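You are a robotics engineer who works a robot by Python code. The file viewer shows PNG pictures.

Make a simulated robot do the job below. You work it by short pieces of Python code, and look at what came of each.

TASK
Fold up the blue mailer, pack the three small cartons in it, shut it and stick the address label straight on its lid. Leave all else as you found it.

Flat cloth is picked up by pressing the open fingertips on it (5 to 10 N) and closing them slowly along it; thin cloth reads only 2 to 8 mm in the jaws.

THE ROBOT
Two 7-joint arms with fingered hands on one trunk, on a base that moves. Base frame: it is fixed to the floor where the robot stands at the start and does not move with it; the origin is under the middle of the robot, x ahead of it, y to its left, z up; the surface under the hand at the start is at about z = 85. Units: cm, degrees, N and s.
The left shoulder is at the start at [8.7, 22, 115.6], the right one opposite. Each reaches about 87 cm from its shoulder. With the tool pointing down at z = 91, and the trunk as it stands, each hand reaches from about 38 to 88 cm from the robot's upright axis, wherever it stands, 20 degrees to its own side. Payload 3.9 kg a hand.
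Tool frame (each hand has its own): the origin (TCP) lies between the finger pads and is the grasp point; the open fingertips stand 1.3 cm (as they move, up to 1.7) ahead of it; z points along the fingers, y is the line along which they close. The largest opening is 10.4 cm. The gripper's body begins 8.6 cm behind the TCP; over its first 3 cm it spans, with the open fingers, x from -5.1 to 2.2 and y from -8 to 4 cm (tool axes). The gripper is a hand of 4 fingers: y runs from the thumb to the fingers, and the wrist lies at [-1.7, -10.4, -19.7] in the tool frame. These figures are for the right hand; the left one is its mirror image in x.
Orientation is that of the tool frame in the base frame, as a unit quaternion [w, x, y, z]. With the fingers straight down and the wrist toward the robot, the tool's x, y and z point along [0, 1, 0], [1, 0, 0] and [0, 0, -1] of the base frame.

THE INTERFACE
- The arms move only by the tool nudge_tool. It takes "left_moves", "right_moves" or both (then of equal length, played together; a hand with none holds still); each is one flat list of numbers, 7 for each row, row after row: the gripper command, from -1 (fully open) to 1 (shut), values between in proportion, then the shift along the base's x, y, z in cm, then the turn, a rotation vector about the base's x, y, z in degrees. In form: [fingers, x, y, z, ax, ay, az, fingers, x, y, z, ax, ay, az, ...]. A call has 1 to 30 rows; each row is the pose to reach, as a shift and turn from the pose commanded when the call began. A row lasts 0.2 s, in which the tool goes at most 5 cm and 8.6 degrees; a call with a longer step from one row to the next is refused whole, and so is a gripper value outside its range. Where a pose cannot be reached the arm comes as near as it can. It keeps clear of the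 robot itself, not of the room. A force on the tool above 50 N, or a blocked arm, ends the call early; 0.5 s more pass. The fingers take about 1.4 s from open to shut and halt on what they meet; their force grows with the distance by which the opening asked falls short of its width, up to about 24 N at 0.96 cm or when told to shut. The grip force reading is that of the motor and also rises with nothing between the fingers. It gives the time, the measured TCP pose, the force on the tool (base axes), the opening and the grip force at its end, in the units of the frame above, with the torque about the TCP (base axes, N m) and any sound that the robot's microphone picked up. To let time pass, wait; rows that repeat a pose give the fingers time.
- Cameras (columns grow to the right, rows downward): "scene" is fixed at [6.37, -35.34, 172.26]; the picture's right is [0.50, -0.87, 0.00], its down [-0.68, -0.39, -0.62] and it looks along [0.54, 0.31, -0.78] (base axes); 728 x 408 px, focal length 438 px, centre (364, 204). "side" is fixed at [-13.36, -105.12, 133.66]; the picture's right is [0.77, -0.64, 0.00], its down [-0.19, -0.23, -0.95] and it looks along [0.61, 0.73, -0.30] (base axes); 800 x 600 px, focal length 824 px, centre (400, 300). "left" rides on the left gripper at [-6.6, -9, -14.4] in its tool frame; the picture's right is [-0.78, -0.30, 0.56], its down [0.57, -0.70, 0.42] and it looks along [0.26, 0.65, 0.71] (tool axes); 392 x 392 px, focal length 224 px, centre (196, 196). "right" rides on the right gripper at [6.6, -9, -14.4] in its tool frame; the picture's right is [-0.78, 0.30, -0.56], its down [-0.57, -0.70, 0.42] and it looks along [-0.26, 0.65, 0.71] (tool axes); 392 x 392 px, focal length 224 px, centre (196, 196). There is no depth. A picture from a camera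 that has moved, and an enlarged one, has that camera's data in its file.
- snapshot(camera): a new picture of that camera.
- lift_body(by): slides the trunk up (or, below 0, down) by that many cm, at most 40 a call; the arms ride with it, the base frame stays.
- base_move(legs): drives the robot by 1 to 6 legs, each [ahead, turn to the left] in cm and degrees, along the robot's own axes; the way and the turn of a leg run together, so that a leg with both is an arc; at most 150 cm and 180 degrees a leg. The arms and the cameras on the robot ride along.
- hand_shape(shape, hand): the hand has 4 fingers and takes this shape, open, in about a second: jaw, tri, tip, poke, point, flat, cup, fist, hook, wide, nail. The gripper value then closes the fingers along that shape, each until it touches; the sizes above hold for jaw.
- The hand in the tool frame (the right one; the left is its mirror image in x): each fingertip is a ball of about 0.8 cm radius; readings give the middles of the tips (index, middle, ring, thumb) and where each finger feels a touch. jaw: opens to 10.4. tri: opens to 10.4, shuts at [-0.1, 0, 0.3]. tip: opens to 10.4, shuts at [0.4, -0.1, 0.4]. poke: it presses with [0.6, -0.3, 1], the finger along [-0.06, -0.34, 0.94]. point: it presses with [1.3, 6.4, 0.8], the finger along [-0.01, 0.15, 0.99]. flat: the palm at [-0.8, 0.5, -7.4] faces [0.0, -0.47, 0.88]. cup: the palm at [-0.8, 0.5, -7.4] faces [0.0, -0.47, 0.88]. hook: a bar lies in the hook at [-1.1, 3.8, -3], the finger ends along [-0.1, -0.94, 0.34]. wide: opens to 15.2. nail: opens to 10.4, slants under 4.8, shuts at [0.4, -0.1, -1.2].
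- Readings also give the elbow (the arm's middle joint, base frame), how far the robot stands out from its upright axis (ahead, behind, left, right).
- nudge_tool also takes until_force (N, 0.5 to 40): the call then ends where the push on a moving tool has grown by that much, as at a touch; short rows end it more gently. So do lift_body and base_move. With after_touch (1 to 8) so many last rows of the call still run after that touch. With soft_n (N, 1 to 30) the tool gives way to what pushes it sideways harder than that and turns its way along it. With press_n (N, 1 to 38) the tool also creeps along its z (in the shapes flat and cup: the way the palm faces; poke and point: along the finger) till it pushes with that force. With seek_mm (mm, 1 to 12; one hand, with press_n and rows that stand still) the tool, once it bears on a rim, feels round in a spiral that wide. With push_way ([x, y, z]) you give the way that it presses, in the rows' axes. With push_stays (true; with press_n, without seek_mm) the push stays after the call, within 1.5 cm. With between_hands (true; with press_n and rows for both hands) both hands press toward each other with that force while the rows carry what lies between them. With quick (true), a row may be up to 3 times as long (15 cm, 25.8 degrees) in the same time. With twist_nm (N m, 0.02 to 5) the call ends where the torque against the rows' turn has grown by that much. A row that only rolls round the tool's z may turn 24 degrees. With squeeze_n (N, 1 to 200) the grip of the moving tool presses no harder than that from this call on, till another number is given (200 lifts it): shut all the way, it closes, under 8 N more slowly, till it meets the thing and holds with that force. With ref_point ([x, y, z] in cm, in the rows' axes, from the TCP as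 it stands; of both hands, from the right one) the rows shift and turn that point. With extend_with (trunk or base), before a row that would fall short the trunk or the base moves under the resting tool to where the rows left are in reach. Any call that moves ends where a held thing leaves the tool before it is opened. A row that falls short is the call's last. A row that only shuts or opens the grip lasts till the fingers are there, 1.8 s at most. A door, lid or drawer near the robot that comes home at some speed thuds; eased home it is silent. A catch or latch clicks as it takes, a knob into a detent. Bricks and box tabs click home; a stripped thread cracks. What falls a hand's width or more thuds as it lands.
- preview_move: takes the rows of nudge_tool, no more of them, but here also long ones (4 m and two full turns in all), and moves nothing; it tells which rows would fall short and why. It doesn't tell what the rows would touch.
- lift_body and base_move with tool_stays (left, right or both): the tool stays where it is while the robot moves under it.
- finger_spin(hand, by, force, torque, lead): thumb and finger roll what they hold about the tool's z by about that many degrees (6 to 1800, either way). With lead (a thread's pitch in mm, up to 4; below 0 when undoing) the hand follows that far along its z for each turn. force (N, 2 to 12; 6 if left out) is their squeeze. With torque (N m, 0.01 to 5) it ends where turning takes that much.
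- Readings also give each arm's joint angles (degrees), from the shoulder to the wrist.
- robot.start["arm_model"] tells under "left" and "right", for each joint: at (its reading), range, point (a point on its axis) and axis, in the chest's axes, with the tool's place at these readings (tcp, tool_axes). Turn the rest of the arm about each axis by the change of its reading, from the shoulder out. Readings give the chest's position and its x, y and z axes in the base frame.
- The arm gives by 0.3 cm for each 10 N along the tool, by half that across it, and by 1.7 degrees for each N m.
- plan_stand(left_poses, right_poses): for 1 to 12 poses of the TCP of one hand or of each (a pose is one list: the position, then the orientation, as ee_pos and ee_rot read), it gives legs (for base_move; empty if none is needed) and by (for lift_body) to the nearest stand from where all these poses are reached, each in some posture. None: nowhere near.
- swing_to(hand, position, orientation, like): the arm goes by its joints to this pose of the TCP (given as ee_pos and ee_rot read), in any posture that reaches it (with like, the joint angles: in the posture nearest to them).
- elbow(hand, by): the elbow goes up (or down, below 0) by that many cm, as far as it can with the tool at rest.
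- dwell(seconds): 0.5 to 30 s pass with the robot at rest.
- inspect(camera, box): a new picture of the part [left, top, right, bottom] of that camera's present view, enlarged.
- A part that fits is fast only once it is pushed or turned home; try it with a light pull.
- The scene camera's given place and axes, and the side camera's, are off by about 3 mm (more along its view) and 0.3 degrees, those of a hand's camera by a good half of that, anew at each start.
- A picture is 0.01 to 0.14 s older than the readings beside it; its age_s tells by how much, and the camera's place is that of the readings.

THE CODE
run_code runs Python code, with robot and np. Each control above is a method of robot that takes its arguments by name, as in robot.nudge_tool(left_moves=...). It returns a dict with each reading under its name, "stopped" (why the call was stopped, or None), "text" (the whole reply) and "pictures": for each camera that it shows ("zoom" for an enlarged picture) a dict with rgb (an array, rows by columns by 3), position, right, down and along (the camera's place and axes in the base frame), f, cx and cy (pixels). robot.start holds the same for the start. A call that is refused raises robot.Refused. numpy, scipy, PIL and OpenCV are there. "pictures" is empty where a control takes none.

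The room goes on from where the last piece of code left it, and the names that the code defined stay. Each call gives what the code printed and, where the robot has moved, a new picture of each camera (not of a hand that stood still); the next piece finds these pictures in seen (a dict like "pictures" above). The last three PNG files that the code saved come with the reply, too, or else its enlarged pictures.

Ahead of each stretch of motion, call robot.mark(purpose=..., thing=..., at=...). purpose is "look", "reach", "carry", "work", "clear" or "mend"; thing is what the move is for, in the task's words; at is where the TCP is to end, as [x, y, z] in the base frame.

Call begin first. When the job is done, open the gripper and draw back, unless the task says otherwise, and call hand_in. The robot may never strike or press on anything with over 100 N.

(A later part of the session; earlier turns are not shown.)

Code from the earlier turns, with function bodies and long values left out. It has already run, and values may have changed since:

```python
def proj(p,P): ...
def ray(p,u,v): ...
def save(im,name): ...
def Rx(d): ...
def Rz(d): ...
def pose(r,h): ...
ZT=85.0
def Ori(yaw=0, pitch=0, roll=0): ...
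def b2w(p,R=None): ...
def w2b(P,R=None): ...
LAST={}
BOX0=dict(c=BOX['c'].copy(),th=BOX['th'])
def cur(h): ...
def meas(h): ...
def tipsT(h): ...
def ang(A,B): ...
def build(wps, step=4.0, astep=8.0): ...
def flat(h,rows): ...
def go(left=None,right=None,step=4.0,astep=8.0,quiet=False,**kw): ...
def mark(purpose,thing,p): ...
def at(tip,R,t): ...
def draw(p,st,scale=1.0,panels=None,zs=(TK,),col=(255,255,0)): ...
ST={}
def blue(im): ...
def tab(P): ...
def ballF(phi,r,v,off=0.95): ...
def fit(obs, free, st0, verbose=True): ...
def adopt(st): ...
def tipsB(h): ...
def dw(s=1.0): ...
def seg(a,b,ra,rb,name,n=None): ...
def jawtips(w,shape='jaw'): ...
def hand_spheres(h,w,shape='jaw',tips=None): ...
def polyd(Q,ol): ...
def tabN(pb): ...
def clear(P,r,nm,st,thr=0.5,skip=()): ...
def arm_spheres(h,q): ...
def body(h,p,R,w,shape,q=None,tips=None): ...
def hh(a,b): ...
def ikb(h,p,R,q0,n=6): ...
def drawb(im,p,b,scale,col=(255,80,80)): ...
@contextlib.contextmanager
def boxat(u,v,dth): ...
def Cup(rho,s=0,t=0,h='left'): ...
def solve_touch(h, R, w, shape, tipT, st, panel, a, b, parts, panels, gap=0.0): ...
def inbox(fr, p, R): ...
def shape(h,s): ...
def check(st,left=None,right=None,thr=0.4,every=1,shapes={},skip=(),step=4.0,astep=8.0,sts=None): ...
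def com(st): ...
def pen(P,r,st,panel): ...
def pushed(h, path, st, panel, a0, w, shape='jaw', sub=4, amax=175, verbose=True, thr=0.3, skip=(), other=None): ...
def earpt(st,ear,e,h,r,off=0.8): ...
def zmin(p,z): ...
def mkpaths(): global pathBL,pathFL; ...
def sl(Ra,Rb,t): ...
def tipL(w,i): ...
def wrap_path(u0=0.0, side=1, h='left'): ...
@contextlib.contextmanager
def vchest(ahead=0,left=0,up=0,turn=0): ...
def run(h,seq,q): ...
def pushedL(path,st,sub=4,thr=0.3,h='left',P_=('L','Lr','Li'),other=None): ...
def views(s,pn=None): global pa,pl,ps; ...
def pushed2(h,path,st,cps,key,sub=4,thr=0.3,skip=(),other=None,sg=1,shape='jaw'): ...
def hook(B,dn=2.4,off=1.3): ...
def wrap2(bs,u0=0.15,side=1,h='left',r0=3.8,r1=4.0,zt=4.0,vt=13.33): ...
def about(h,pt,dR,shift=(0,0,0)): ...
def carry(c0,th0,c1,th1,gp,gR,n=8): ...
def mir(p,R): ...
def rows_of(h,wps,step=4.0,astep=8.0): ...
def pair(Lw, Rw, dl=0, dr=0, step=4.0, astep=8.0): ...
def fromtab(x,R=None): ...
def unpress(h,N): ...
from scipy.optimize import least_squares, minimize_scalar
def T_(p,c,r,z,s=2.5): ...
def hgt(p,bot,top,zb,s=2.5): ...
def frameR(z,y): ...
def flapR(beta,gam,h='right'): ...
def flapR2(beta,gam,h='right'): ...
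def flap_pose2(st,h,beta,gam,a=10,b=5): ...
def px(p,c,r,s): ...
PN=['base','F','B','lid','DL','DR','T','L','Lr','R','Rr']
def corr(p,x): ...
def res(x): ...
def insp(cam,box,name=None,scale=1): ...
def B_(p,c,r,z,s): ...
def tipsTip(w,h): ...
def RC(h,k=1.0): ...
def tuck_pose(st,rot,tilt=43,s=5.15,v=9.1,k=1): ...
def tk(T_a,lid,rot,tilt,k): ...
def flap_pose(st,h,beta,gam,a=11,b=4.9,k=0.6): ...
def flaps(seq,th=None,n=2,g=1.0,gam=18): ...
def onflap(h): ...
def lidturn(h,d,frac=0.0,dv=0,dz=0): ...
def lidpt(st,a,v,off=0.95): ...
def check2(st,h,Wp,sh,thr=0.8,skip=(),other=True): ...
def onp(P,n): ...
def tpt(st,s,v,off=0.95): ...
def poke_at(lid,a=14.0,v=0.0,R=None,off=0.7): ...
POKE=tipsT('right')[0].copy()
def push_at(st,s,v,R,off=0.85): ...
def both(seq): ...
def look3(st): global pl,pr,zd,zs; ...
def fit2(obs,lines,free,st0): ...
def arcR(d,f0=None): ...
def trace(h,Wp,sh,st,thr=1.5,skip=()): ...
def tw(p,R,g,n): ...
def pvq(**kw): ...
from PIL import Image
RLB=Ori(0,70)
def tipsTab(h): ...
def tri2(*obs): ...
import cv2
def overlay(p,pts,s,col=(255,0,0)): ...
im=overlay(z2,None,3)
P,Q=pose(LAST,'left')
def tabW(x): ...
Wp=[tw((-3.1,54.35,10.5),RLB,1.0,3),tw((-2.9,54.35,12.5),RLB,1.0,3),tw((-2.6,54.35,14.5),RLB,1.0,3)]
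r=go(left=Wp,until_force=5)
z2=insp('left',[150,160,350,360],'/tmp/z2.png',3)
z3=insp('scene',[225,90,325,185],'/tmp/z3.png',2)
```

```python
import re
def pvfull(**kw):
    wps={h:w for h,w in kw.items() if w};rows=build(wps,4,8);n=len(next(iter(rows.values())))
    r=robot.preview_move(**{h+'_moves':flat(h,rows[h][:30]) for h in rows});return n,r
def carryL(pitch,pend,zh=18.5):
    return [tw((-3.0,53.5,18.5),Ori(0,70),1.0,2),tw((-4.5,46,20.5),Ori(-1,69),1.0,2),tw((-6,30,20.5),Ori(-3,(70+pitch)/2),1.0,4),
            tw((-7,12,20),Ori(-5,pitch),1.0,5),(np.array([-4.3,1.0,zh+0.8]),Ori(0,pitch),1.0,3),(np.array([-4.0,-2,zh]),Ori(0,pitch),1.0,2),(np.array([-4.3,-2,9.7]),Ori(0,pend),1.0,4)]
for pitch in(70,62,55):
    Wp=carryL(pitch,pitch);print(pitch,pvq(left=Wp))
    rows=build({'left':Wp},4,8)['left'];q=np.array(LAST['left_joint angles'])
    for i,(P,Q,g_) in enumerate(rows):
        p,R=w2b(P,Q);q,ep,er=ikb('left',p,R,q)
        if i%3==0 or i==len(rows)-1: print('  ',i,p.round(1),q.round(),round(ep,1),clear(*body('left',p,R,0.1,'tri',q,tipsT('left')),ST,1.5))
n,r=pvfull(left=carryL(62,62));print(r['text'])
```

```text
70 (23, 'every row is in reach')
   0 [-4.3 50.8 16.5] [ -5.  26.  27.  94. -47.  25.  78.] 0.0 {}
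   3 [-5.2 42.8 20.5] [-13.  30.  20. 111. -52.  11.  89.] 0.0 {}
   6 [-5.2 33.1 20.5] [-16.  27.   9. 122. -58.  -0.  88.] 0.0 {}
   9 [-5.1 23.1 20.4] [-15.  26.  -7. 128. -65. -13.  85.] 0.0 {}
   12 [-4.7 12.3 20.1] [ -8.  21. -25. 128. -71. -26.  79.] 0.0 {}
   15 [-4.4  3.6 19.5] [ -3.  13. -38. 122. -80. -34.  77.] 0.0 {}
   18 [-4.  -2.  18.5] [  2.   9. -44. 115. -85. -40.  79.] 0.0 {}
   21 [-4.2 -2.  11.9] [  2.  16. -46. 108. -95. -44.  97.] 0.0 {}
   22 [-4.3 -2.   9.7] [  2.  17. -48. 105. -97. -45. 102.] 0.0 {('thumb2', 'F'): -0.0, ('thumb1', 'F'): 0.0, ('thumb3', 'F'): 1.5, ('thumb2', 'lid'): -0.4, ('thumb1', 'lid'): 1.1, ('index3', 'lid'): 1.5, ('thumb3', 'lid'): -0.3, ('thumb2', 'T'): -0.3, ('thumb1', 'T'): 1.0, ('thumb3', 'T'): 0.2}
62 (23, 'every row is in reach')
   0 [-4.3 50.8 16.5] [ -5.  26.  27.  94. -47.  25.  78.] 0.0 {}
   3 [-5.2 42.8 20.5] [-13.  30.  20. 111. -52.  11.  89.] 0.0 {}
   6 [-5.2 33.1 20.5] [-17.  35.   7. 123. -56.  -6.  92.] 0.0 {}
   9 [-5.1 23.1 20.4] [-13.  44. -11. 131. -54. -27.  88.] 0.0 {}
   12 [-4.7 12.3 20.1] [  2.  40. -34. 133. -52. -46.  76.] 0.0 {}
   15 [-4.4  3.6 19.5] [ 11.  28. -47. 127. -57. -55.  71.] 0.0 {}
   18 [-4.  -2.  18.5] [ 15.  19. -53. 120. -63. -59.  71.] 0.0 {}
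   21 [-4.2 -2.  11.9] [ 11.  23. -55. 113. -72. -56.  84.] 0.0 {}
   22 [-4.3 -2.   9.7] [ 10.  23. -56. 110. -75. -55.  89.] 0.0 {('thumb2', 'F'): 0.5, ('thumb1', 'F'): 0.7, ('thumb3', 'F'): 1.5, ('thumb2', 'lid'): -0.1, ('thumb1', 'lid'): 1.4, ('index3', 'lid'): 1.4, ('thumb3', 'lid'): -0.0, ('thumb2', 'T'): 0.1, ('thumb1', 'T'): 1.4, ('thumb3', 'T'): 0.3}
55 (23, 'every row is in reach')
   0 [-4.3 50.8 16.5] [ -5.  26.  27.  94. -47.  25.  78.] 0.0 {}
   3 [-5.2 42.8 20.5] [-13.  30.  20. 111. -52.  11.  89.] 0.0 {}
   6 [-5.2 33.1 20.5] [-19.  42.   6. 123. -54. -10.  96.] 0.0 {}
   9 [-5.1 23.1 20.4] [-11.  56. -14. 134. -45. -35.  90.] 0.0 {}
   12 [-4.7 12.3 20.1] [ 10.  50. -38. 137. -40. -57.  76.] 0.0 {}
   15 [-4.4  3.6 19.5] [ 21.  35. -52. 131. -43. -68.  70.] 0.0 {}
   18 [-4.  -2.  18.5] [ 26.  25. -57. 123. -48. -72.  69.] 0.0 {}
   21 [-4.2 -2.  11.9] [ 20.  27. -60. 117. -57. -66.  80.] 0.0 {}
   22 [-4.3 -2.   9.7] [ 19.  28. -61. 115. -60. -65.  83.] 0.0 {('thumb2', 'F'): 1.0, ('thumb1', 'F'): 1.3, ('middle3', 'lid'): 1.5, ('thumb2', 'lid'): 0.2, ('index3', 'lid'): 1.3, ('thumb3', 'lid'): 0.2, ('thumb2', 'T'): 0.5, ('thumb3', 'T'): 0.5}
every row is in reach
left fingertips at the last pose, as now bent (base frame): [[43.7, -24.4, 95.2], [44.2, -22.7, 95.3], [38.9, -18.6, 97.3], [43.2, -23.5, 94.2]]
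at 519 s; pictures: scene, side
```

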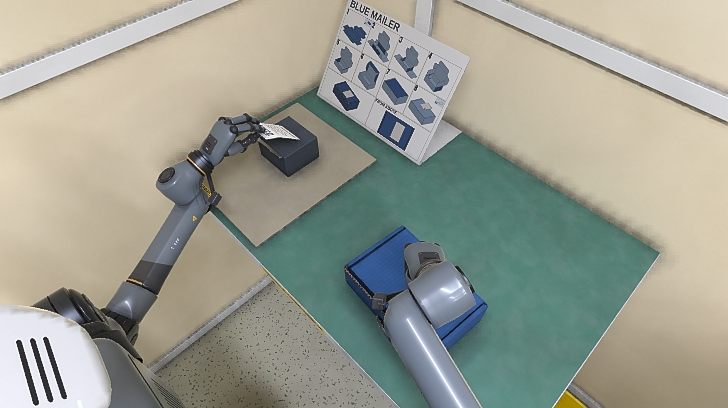

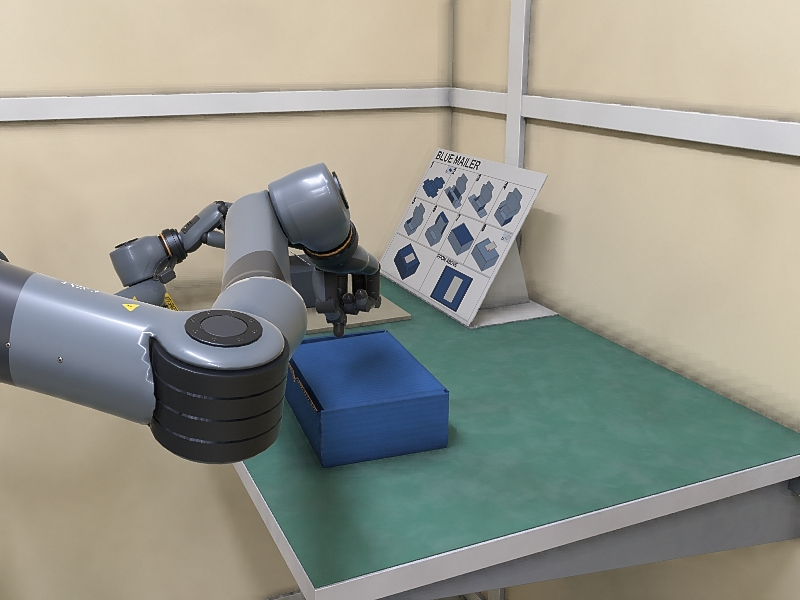

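```python
print(cur('right')[0],POKE)
qL=np.array([6,20,-52,108,-86,-50,95.]);RLp=Ori(0,66)
qL,ep,er=ikb('left',np.array([-4.3,-2,10.3]),RLp,qL);bL=body('left',np.array([-4.3,-2,10.3]),RLp,0.1,'tri',qL,tipsT('left'))
qL2,ep,er=ikb('left',np.array([-3.0,-2,18.5]),RLp,qL);bL2=body('left',np.array([-3.0,-2,18.5]),RLp,0.1,'tri',qL2,tipsT('left'))
for yaw,pit in((50,4),(65,4),(80,4),(65,15),(80,15),(90,20)):
    R=Ori(yaw,pit);Wp=[(at(np.array([4.5,-13,14.]),R,POKE),R,None,4),(at(np.array([4,-2,11]),R,POKE),R,None,3),(at(np.array([4,-2,8.2]),R,POKE),R,None,2),(at(np.array([-4,-2,8.2]),R,POKE),R,None,2)]
    q=np.array(LAST['right_joint angles']);o=[]
    for w,b in zip(Wp,(bL2,bL,bL,None)):
        q,ep,er=ikb('right',w[0],R,q);o.append((q.round().astype(int).tolist(),round(ep,1),hh(body('right',w[0],R,0.1,'poke',q,tipsT('right')),b) if b else None))
    print(yaw,pit,pvq(right=Wp));[print('   ',x) for x in o]
```

```text
[-2.23394653 -1.22934292 12.94068063] [ 0.65 -0.14  0.27]
50 4 (11, 'every row is in reach')
    ([56, 69, -46, 113, 80, -57, 11], np.float64(0.0), (9.7, 'index1', 'index3'))
    ([62, 53, -56, 108, 65, -58, 24], np.float64(0.0), (5.8, 'thumb1', 'index2'))
    ([59, 52, -57, 108, 62, -56, 24], np.float64(0.0), (4.4, 'thumb1', 'index3'))
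    ([54, 58, -57, 125, 54, -59, 35], np.float64(0.0), None)
65 4 (11, 'every row is in reach')
    ([58, 66, -45, 106, 94, -60, -12], np.float64(0.0), (9.1, 'index1', 'index3'))
    ([63, 52, -54, 103, 80, -57, 1], np.float64(0.0), (6.0, 'index3', 'index3'))
    ([61, 51, -56, 102, 78, -55, 0], np.float64(0.0), (5.3, 'thumb2', 'index3'))
    ([56, 59, -56, 121, 70, -54, 13], np.float64(0.0), None)
80 4 (11, 'every row is in reach')
    ([60, 62, -44, 97, 105, -68, -32], np.float64(0.0), (8.7, 'index1', 'index3'))
    ([65, 49, -52, 95, 94, -62, -22], np.float64(0.0), (6.0, 'index3', 'index3'))
    ([63, 48, -53, 94, 92, -60, -23], np.float64(0.0), (6.0, 'thumb3', 'index3'))
    ([57, 57, -53, 115, 86, -56, -10], np.float64(0.0), None)
65 15 (11, 'every row is in reach')
    ([50, 70, -40, 109, 99, -49, -18], np.float64(0.0), (9.6, 'index1', 'index3'))
    ([57, 56, -52, 108, 80, -45, -1], np.float64(0.0), (6.0, 'index3', 'index3'))
    ([54, 55, -53, 107, 77, -42, -2], np.float64(0.0), (5.1, 'thumb2', 'index3'))
    ([48, 63, -53, 125, 65, -41, 13], np.float64(0.0), None)
80 15 (11, 'every row is in reach')
    ([53, 63, -37, 98, 112, -62, -39], np.float64(0.0), (9.4, 'index1', 'index3'))
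    ([58, 51, -47, 98, 99, -54, -28], np.float64(0.0), (6.0, 'index3', 'index3'))
    ([56, 50, -48, 97, 98, -52, -30], np.float64(0.0), (5.9, 'thumb3', 'index3'))
    ([50, 60, -49, 117, 90, -46, -17], np.float64(0.0), None)
90 20 (13, 'every row is in reach')
    ([51, 57, -31, 89, 117, -72, -52], np.float64(0.0), (9.6, 'index1', 'index3'))
    ([55, 46, -39, 90, 107, -62, -45], np.float64(0.0), (5.9, 'index3', 'index3'))
    ([53, 44, -40, 89, 106, -61, -47], np.float64(0.0), (5.7, 'index2', 'middle3'))
    ([45, 54, -40, 111, 102, -54, -37], np.float64(0.0), None)
at 519 s; pictures: scene, side
```

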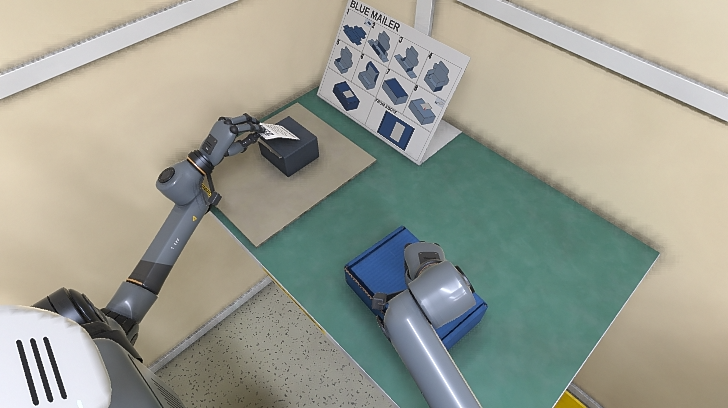

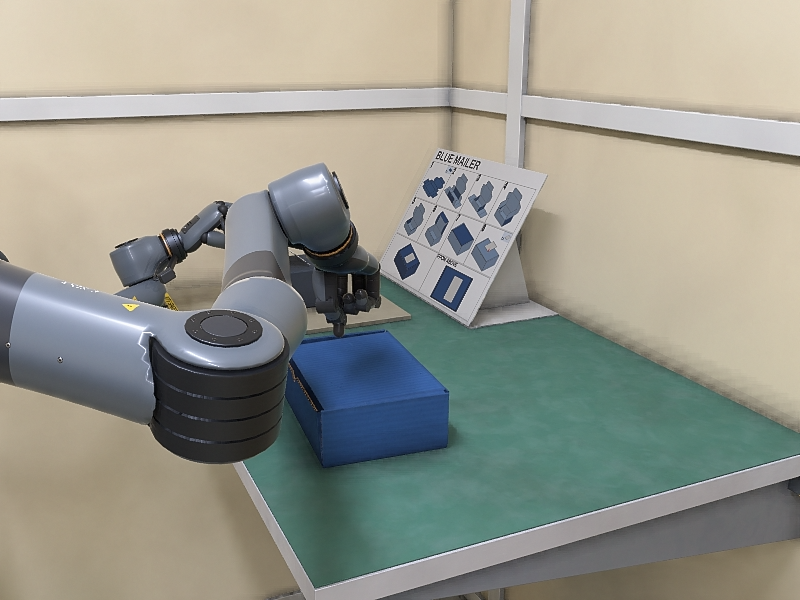

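```python
RLp=Ori(0,66);RPr=Ori(65,10)
Lw=[tw((-2.8,54.0,17),Ori(0,70),1.0,1),tw((-3.2,52,19.3),Ori(0,70),1.0,1),tw((-4.5,46,20.5),Ori(-1,69),1.0,2),tw((-6,30,20.5),Ori(-3,68),1.0,5),
    tw((-6.5,12,20),Ori(-5,66),1.0,5),(np.array([-3.2,3.0,19.3]),RLp,1.0,2),(np.array([-2.8,-0.5,18.8]),RLp,1.0,2),(np.array([-2.6,-2,18.3]),RLp,1.0,2)]
Rw=[(at(np.array([4.5,-13,14.]),RPr,POKE),RPr,None,7)]
kw=pair(Lw,Rw,dr=3)
print(pvq(**kw))
mark('carry','address label',np.array([-2.6,-2,18.3]))
r=go(**kw)
zs=insp('scene',[330,200,500,370],'/tmp/a.png',2.4)
pr=robot.snapshot(camera='right')['pictures']['right'];pl=robot.snapshot(camera='left')['pictures']['left']
save(draw(pr,ST,3,PN),'b.png');save(draw(pl,ST,3,PN),'c.png')
```

```text
(20, 'every row is in reach')
t 523.8 stopped: None
left p [-2.7  -1.93 18.34] F [-0.  -1.4  0.9] w 0.06 g 10.4 q [  9  12 -46 115 -73 -47  74]
    tips [[-1.97, -2.71, 18.79], [-2.17, -0.94, 18.83], [-8.75, 1.05, 20.53], [-2.76, -1.94, 17.74]]
right p [  5.05 -13.17  14.4 ] F [-0.2  0.7 -0.2] w 0.0 g 0.0 q [ 52  68 -41 108  96 -55 -14]
    tips [[4.39, -12.79, 14.18], [5.57, -14.7, 18.81], [7.12, -15.82, 19.59], [4.02, -13.83, 18.36]]
  > left_touch : [[-0.84, 0.04, 0.3], [1.1, 0.0, 0.25], None, [0.01, 0.11, 0.16]]
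  > left joints allow a turn about the tool's z of : [290.0, -40.0]
  > right joints allow a turn about the tool's z of : [170.0, -160.0]
at 524 s; pictures: scene, right, left, side, a.png, b.png, c.png
```

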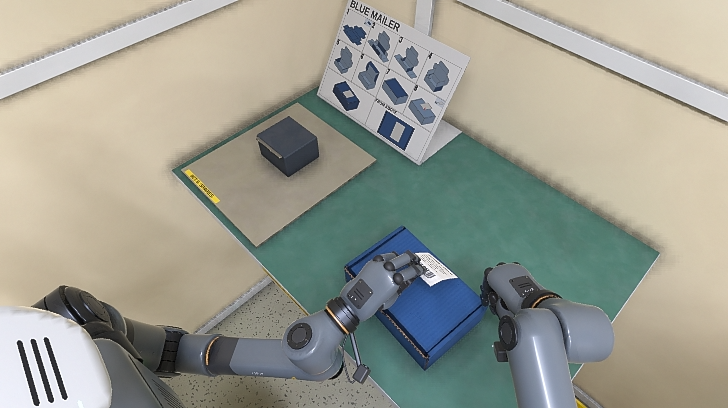

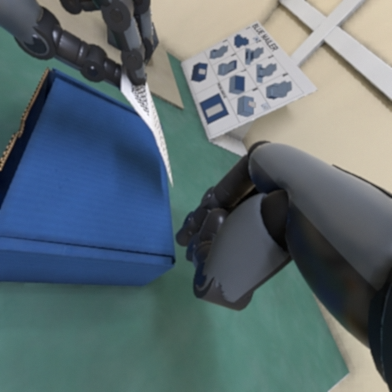

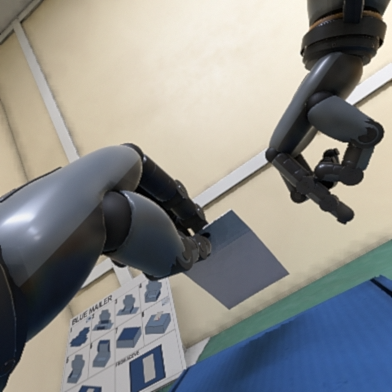

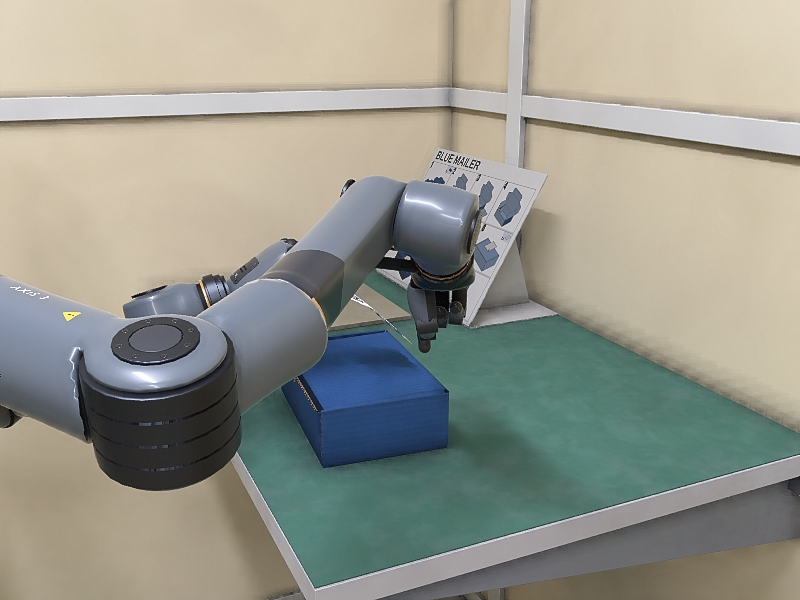

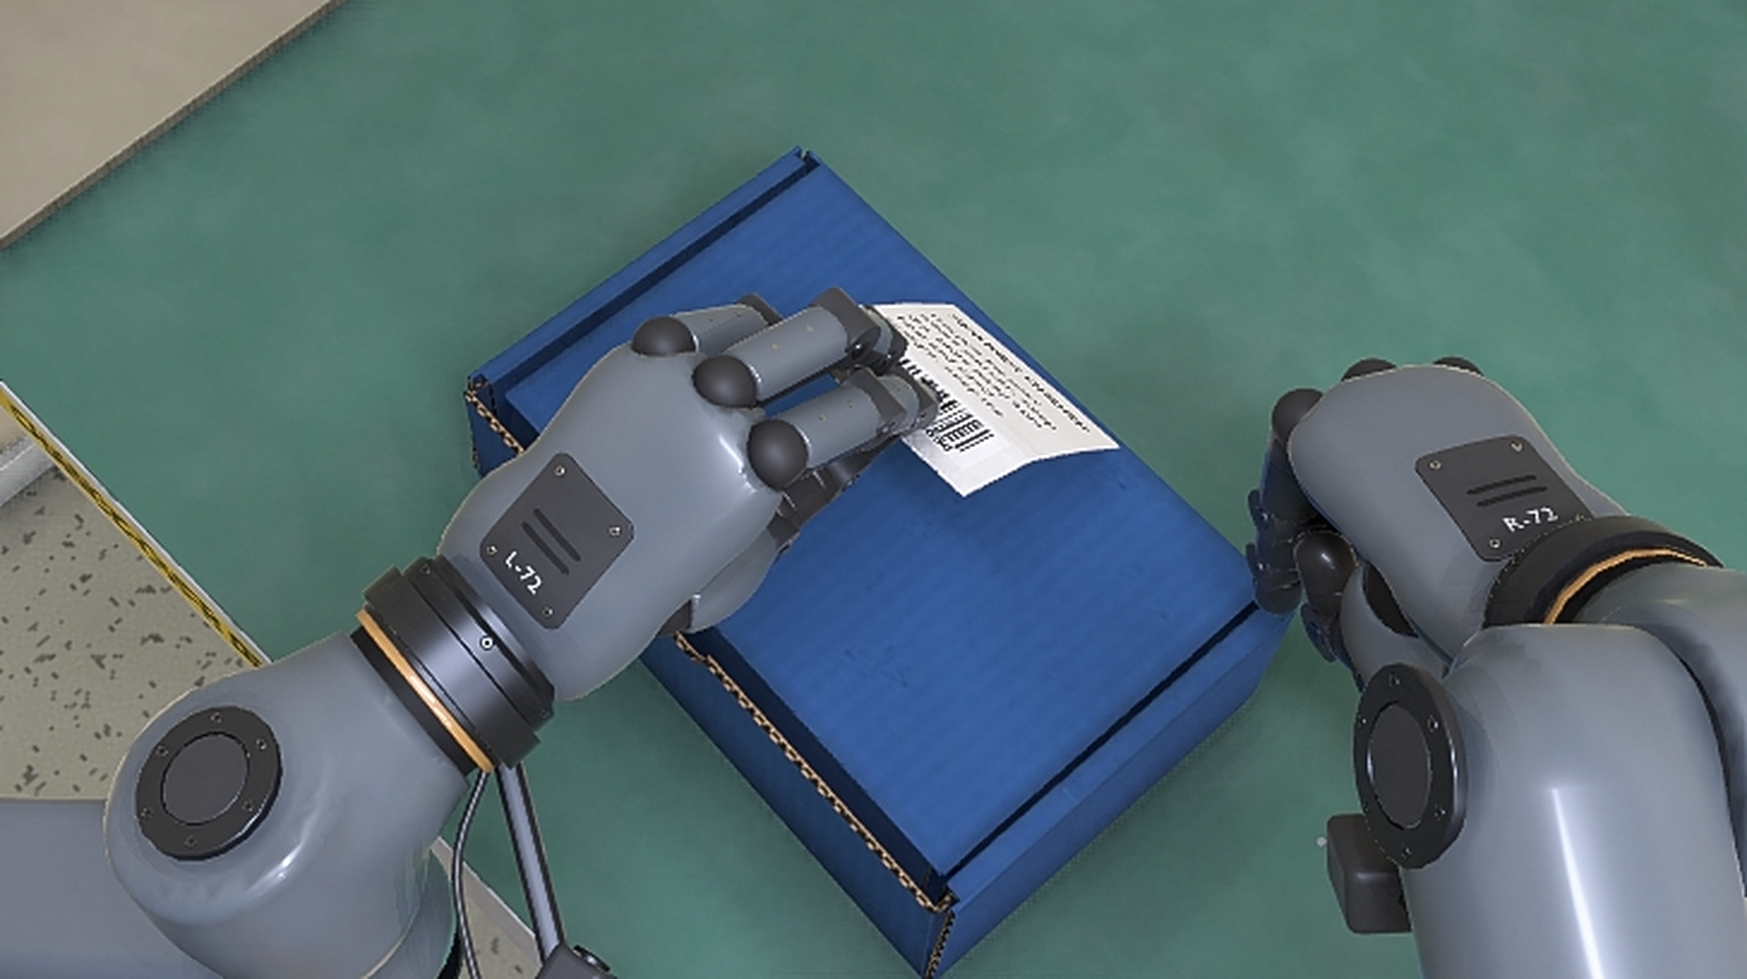

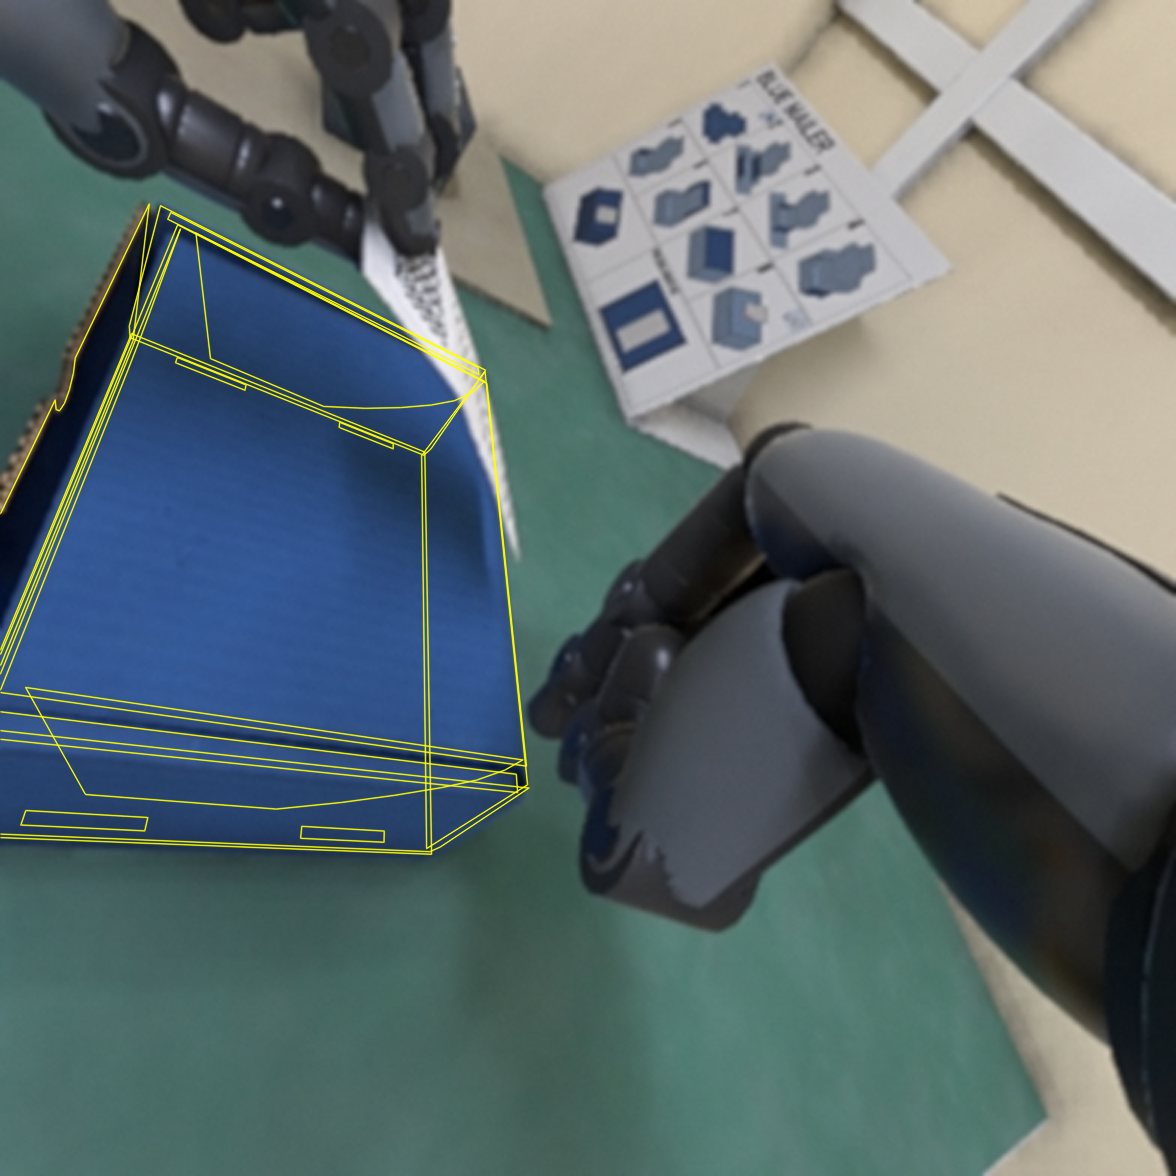

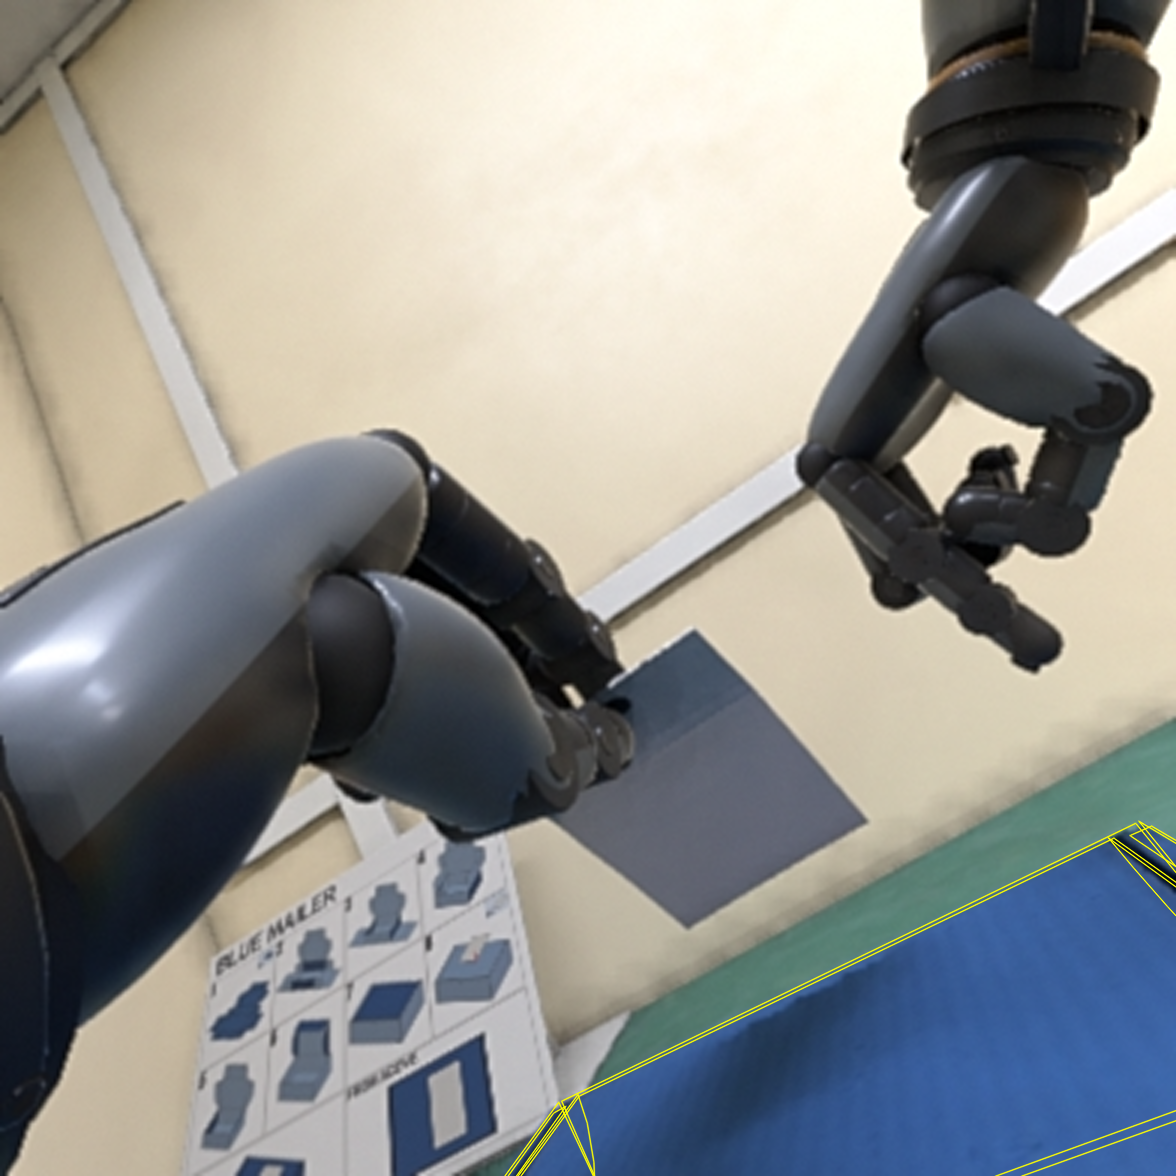

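```python
zL=insp('left',[175,195,305,325],'/tmp/a.png',3)
zR=insp('right',[90,55,230,195],'/tmp/b.png',3)
zD=insp('side',[300,280,460,420],'/tmp/c.png',2)
print(zD['rgb'].shape)
```

```text
(600, 800, 3)
at 524 s; pictures: a.png, b.png, c.png
```

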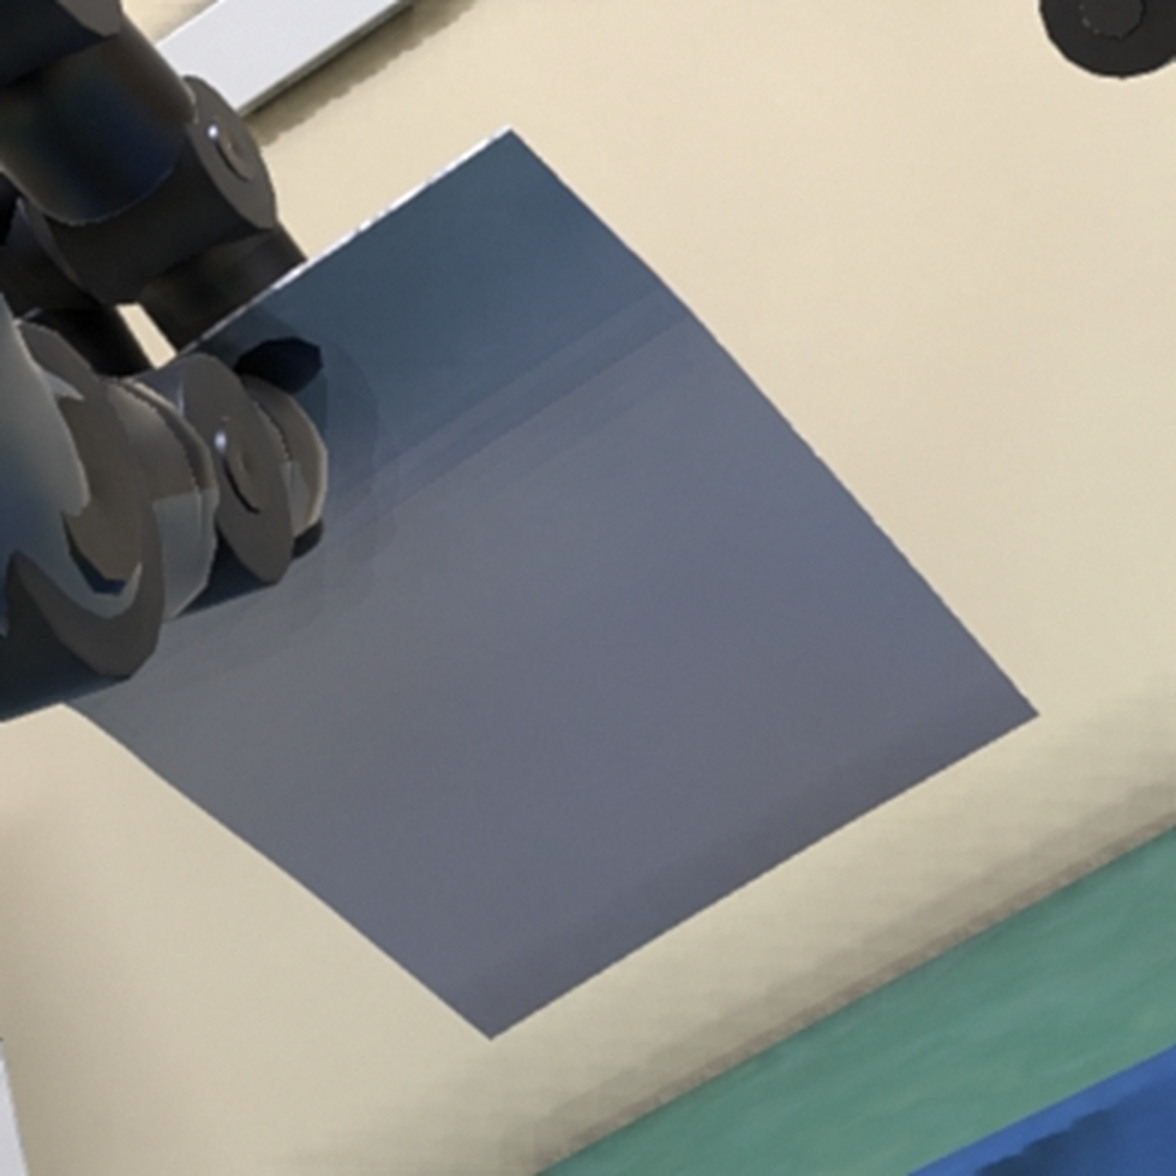

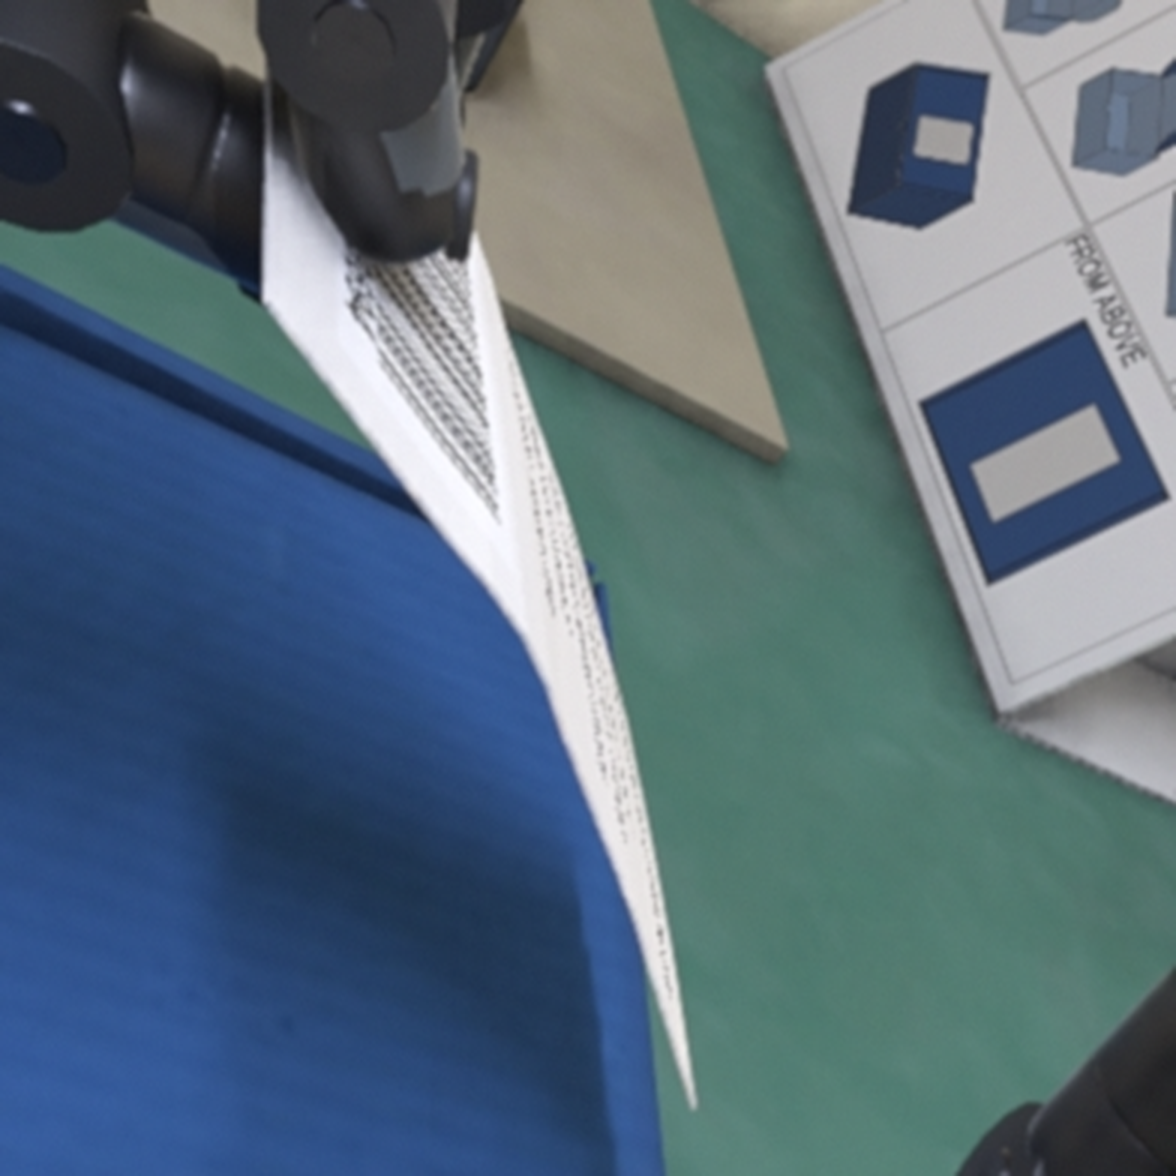

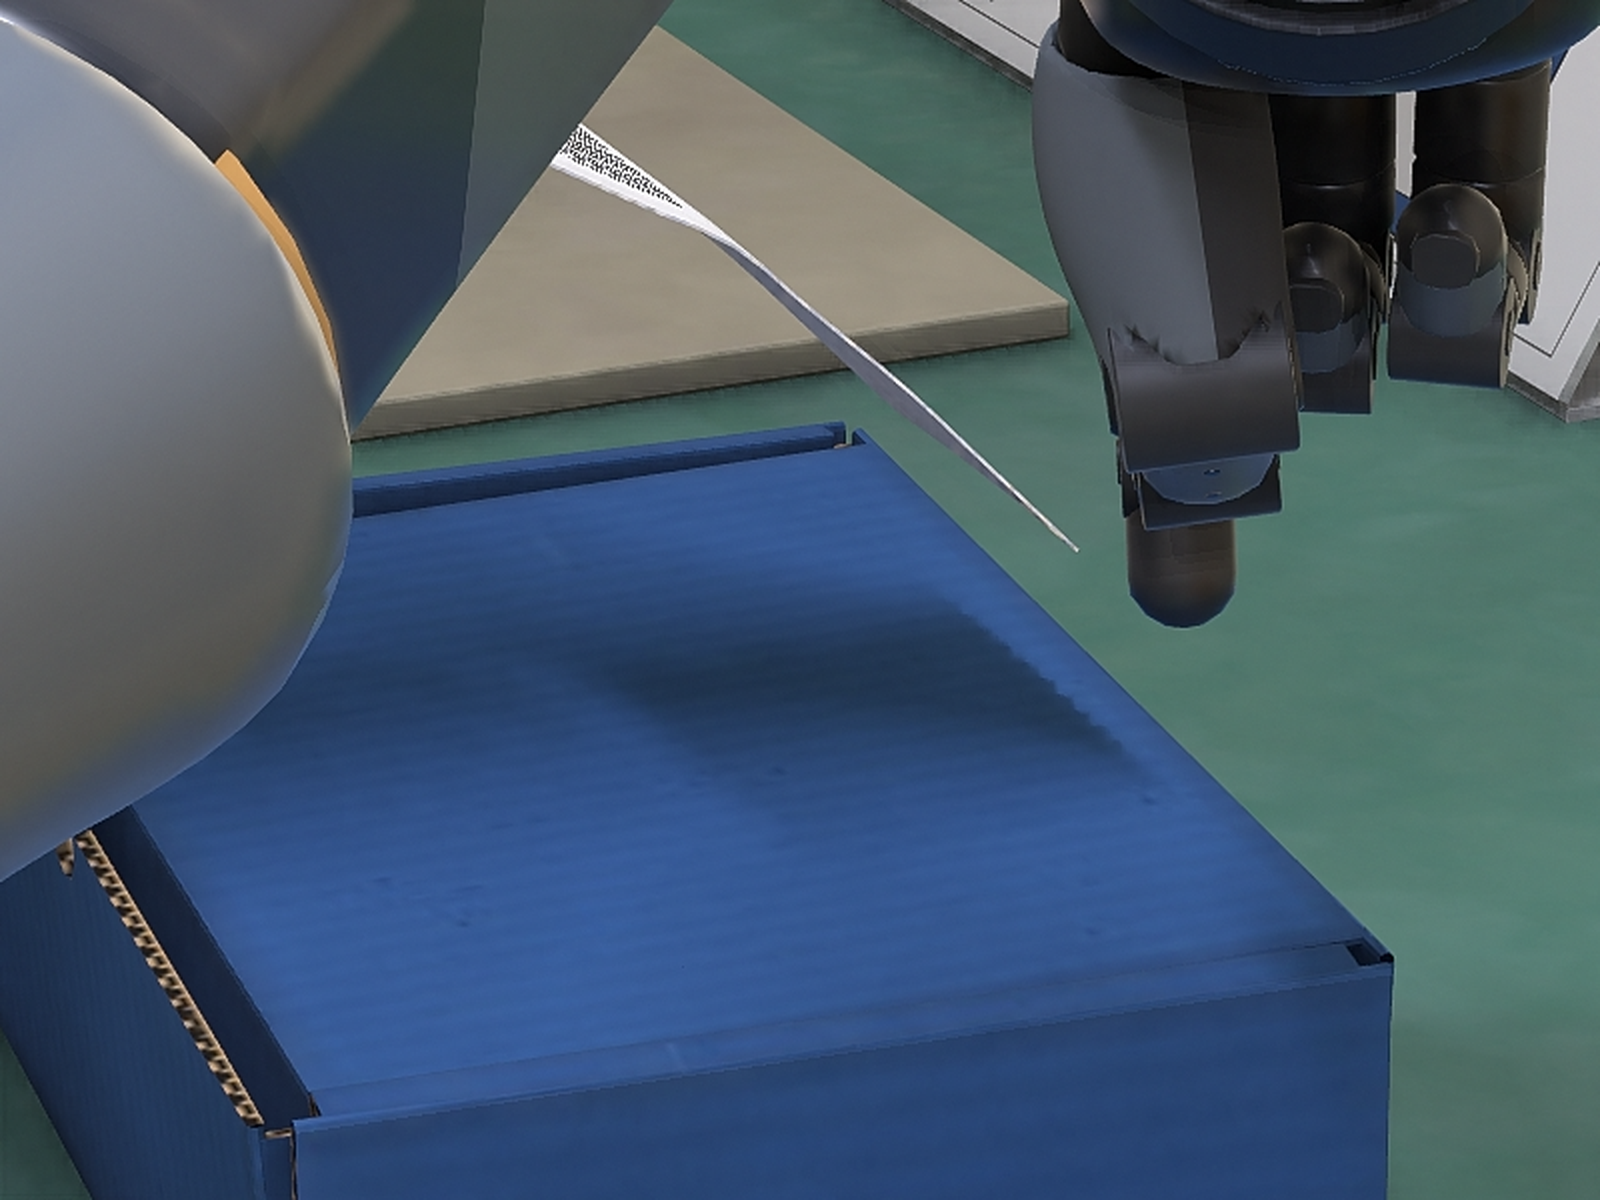

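```python
LP=dict(NR=[(zL,512,128,3),(zR,265,303,3),(zs,965,496,2.4)],
 HR=[(zL,675,300,3),(zR,527,640,3),(zs,1030,461,2.4),(zD,700,232,2)],
 FR=[(zL,1039,714,3),(zR,694,1110,3),(zs,1120,446,2.4),(zD,1079,550,2)],
 FL=[(zL,491,1039,3),(zR,628,718,3),(zs,951,305,2.4),(zD,947,447,2)])
L3={}
for k,o in LP.items():
    X,e=tri2(*o);L3[k]=w2b(X);print(k,np.round(w2b(X),2),e,' hands only',np.round(w2b(tri2(*o[:2])[0]),2),' fixed only',np.round(w2b(tri2(*o[2:])[0]),2) if len(o)>3 else '')
d=L3['FL']-L3['FR'];print('far edge',np.round(d,2),np.linalg.norm(d),'yaw',np.degrees(np.arctan2(-d[0],d[1])),'roll',np.degrees(np.arcsin(d[2]/np.linalg.norm(d))))
print('len',np.linalg.norm(L3['HR']-L3['NR']),np.linalg.norm(L3['FR']-L3['HR']))
for k,o in dict(LB=[(zs,799,148,2.4),(zD,843,422,2),(zR,591,565,3)],RF=[(zs,958,903,2.4),(zD,297,1122,2)]).items():
    X,e=tri2(*o);print(k,np.round(w2b(X),2),e)
for nm,c,r_,z in(('wall LB',799,148,7.75),('wall LF',478,375,7.75),('wall RF',958,903,7.75),('lid LF',507,398,7.25),('lid RF',940,878,7.25),('lid LB',820,163,7.7),('lid RB',1258,600,7.7)):
    print(nm,np.round(B_(zs,c,r_,z,2.4),2))
for nm,c,r_,z in(('wall LB',843,422,7.75),('wall RB',1391,962,7.75),('wall RF',297,1122,7.75)):
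    print(nm,np.round(B_(zD,c,r_,z,2),2))
```

```text
NR [-2.92 -5.62 18.85] [0.04, 0.04, 0.07]  hands only [-2.95 -5.58 18.84]  fixed only 
HR [ 0.22 -5.53 17.16] [0.12, 0.2, 0.13, 0.23]  hands only [ 0.39 -5.46 17.09]  fixed only [ 0.09 -5.64 17.32]
FR [ 5.84 -5.45 11.6 ] [0.13, 0.07, 0.1, 0.05]  hands only [ 5.8  -5.4  11.61]  fixed only [ 5.84 -5.56 11.64]
FL [ 5.92  2.31 11.03] [0.36, 0.39, 0.25, 0.67]  hands only [ 5.5   2.21 11.45]  fixed only [ 6.29  2.48 10.37]
far edge [ 0.08  7.76 -0.57] 7.784610852811079 yaw -0.5927254953730777 roll -4.179677067223295
len 3.56902755514457 7.905122502570463
LB [ 7.93 12.36  7.47] [0.04, 0.11, 0.14]
RF [ -7.88 -12.36   7.39] [0.06, 0.06]
wall LB [ 7.81 12.19  7.75]
wall LF [-7.93 12.13  7.75]
wall RF [ -7.94 -12.42   7.75]
lid LF [-7.54 10.96  7.25]
lid RF [ -7.66 -11.41   7.25]
lid LB [ 7.98 11.19  7.7 ]
lid RB [  7.23 -11.55   7.7 ]
wall LB [ 7.72 11.41  7.75]
wall RB [  7.94 -12.93   7.75]
wall RF [ -8.12 -13.14   7.75]
at 524 s; pictures: none, as the robot has not moved
```

```python
LL,LW=11.5,7.6
def labpts(x):
    # x: near-edge centre (3), yaw, roll, pitches of the three parts (deg down)
    c=np.array(x[:3]);R=Rz(x[3])@Rx(x[4]);o={};p=c.copy();y=R[:,1]
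    for i,nm in enumerate(('N','H','G','F')):
        o[nm+'R']=p-y*LW/2;o[nm+'L']=p+y*LW/2;o[nm+'C']=p.copy()
        if i<3: p=p+R@np.array([np.cos(np.radians(x[5+i])),0,-np.sin(np.radians(x[5+i]))])*LL/3
    return o
def labfit(obs,x0,lines=(),fix=()):
    def res(x):
        o=labpts(x);e=[]
        for k,p,c,r_,s in obs:
            P=b2w(o[k]);d=(P-p['position'])@p['along'];e+=list((proj(p,P)-(np.array([c,r_])+0.5)/s+0.5)*d/p['f'])
        for a,b,p,c,r_,s in lines:
            A3,B3=b2w(o[a]),b2w(o[b]);d=ray(p,(c+0.5)/s-0.5,(r_+0.5)/s-0.5);nn=np.cross(B3-A3,d);e+=[(A3-p['position'])@nn/np.linalg.norm(nn),0]
        for i,v,w in fix: e+=[(x[i]-v)*w,0]
        return np.array(e)
    s=least_squares(res,x0,loss='soft_l1',f_scale=0.15);print(np.round(s.x,2),np.round(np.hypot(*s.fun.reshape(-1,2).T),2));return s.x
obs=[('NR',zL,512,128,3),('NR',zR,265,303,3),('NR',zs,965,496,2.4),('HR',zR,527,640,3),('HR',zs,1030,461,2.4),
 ('FR',zL,1039,714,3),('FR',zR,694,1110,3),('FR',zs,1120,446,2.4),('FR',zD,1079,550,2),('FL',zL,491,1039,3),('FL',zs,951,305,2.4)]
lines=[('NR','NL',zL,200,338,3),('NR','NL',zR,266,150,3),('NR','NL',zs,910,446,2.4),('HL','GL',zL,70,705,3),('HL','GL',zs,880,305,2.4)]
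xl=labfit(obs,[-3,-2,18.8,0,0,28,42,45],lines)
print({k:np.round(v,2).tolist() for k,v in labpts(xl).items()})
print(np.round(w2b(tri2((zL,491,1039,3),(zs,951,305,2.4))[0]),2))
xl2=labfit([o for o in obs if o[1] is zL],xl,[l for l in lines if l[2] is zL],fix=[(5,xl[5],0.05),(6,xl[6],0.05),(7,xl[7],0.05)])
p,R=meas('left');print(p,np.round(R,3),cur('left')[0])
```

```text
[-3.1  -1.85 18.8   2.56 -1.45 29.61 41.77 47.96] [0.09 0.05 0.05 0.01 0.01 0.13 0.07 0.11 0.06 0.08 0.06 0.02 0.   0.05 0.   0.01]
{'NR': [-2.93, -5.65, 18.9], 'NL': [-3.27, 1.94, 18.7], 'NC': [-3.1, -1.85, 18.8], 'HR': [0.4, -5.55, 17.0], 'HL': [0.07, 2.04, 16.81], 'HC': [0.23, -1.75, 16.91], 'GR': [3.26, -5.49, 14.45], 'GL': [2.92, 2.1, 14.26], 'GC': [3.09, -1.69, 14.35], 'FR': [5.83, -5.44, 11.6], 'FL': [5.49, 2.15, 11.41], 'FC': [5.66, -1.65, 11.51]}
[ 5.4   2.12 11.47]
[-2.91 -1.75 18.82  2.75 -1.38 29.57 41.8  47.99] [0.04 0.01 0.01 0.04 0.   0.   0.   0.  ]
[-2.69680371 -1.92664853 18.34      ] [[-0.003  0.401  0.916]
 [ 1.     0.001  0.002]
 [-0.     0.916 -0.401]] [-2.6 -2.  18.3]
at 524 s; pictures: none, as the robot has not moved
```

```python
H=cv2.getPerspectiveTransform(np.float32([[1086,321],[1168,497],[990,584],[922,403]]),np.float32([[8.1,12.5],[8.1,-12.5],[-8.1,-12.5],[-8.1,12.5]]))
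q_=cv2.perspectiveTransform(np.float32([[[1094,404],[1119,459],[994,522],[969,465]]]),H)[0];print('sheet',q_.round(2).tolist(),q_.mean(0).round(2))
pm,Rm=meas('left');pc,Rc=cur('left')
NT=Rm.T@(xl[:3]-pm)   # the label's near edge in the tool frame
dR=Rz(0.2)@(Rz(2.6)@Rx(-1.45)).T
RL2=dR@Rm@(Rm.T@Rc)
off=pm-pc;print('NT',NT.round(2),'off',off.round(2),'ang',ang(Rm,Rc))
def Npose(u,v,z): return np.array([u,v,z])-dR@Rm@NT-off*0.5
Wp=[(Npose(-2.95,-1.95,15.8),RL2,1.0,4)]
print(pvq(left=Wp))
mark('carry','address label',Npose(-5.0,-1.95,10.6))
r=go(left=Wp)
zL=insp('left',[175,195,305,325],'/tmp/a.png',3)
zs=insp('scene',[330,200,500,370],'/tmp/b.png',2.4)
zR=insp('right',[0,60,200,260],'/tmp/c.png',3)
```

```text
sheet [[5.739999771118164, 1.9900000095367432], [5.75, -5.71999979019165], [-5.940000057220459, -5.889999866485596], [-6.179999828338623, 2.0999999046325684]] [-0.16 -1.88]
NT [ 0.07  0.26 -0.55] off [-0.1   0.07  0.04] ang 0.38835656775809413
(4, 'every row is in reach')
t 524.9 stopped: None
left p [-2.71 -2.01 15.34] F [0.8 0.6 0.6] w 0.06 g 9.6 q [  7  16 -46 113 -76 -43  80]
    tips [[-2.02, -2.84, 15.77], [-2.13, -1.05, 15.85], [-8.61, 1.21, 17.62], [-2.78, -2.0, 14.74]]
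right p [  5.04 -13.14  14.4 ] F [-0.8  0.6 -0.1] w 0.0 g 0.2 q [ 52  68 -41 108  96 -55 -14]
    tips [[4.38, -12.76, 14.18], [5.56, -14.67, 18.81], [7.11, -15.79, 19.59], [4.01, -13.8, 18.36]]
  > left_touch : [[-0.8, 0.16, 0.31], [1.08, 0.11, 0.29], None, [-0.02, -0.05, 0.19]]
  > left joints allow a turn about the tool's z of : [250.0, -40.0]
at 525 s; pictures: scene, left, side, a.png, b.png, c.png
```

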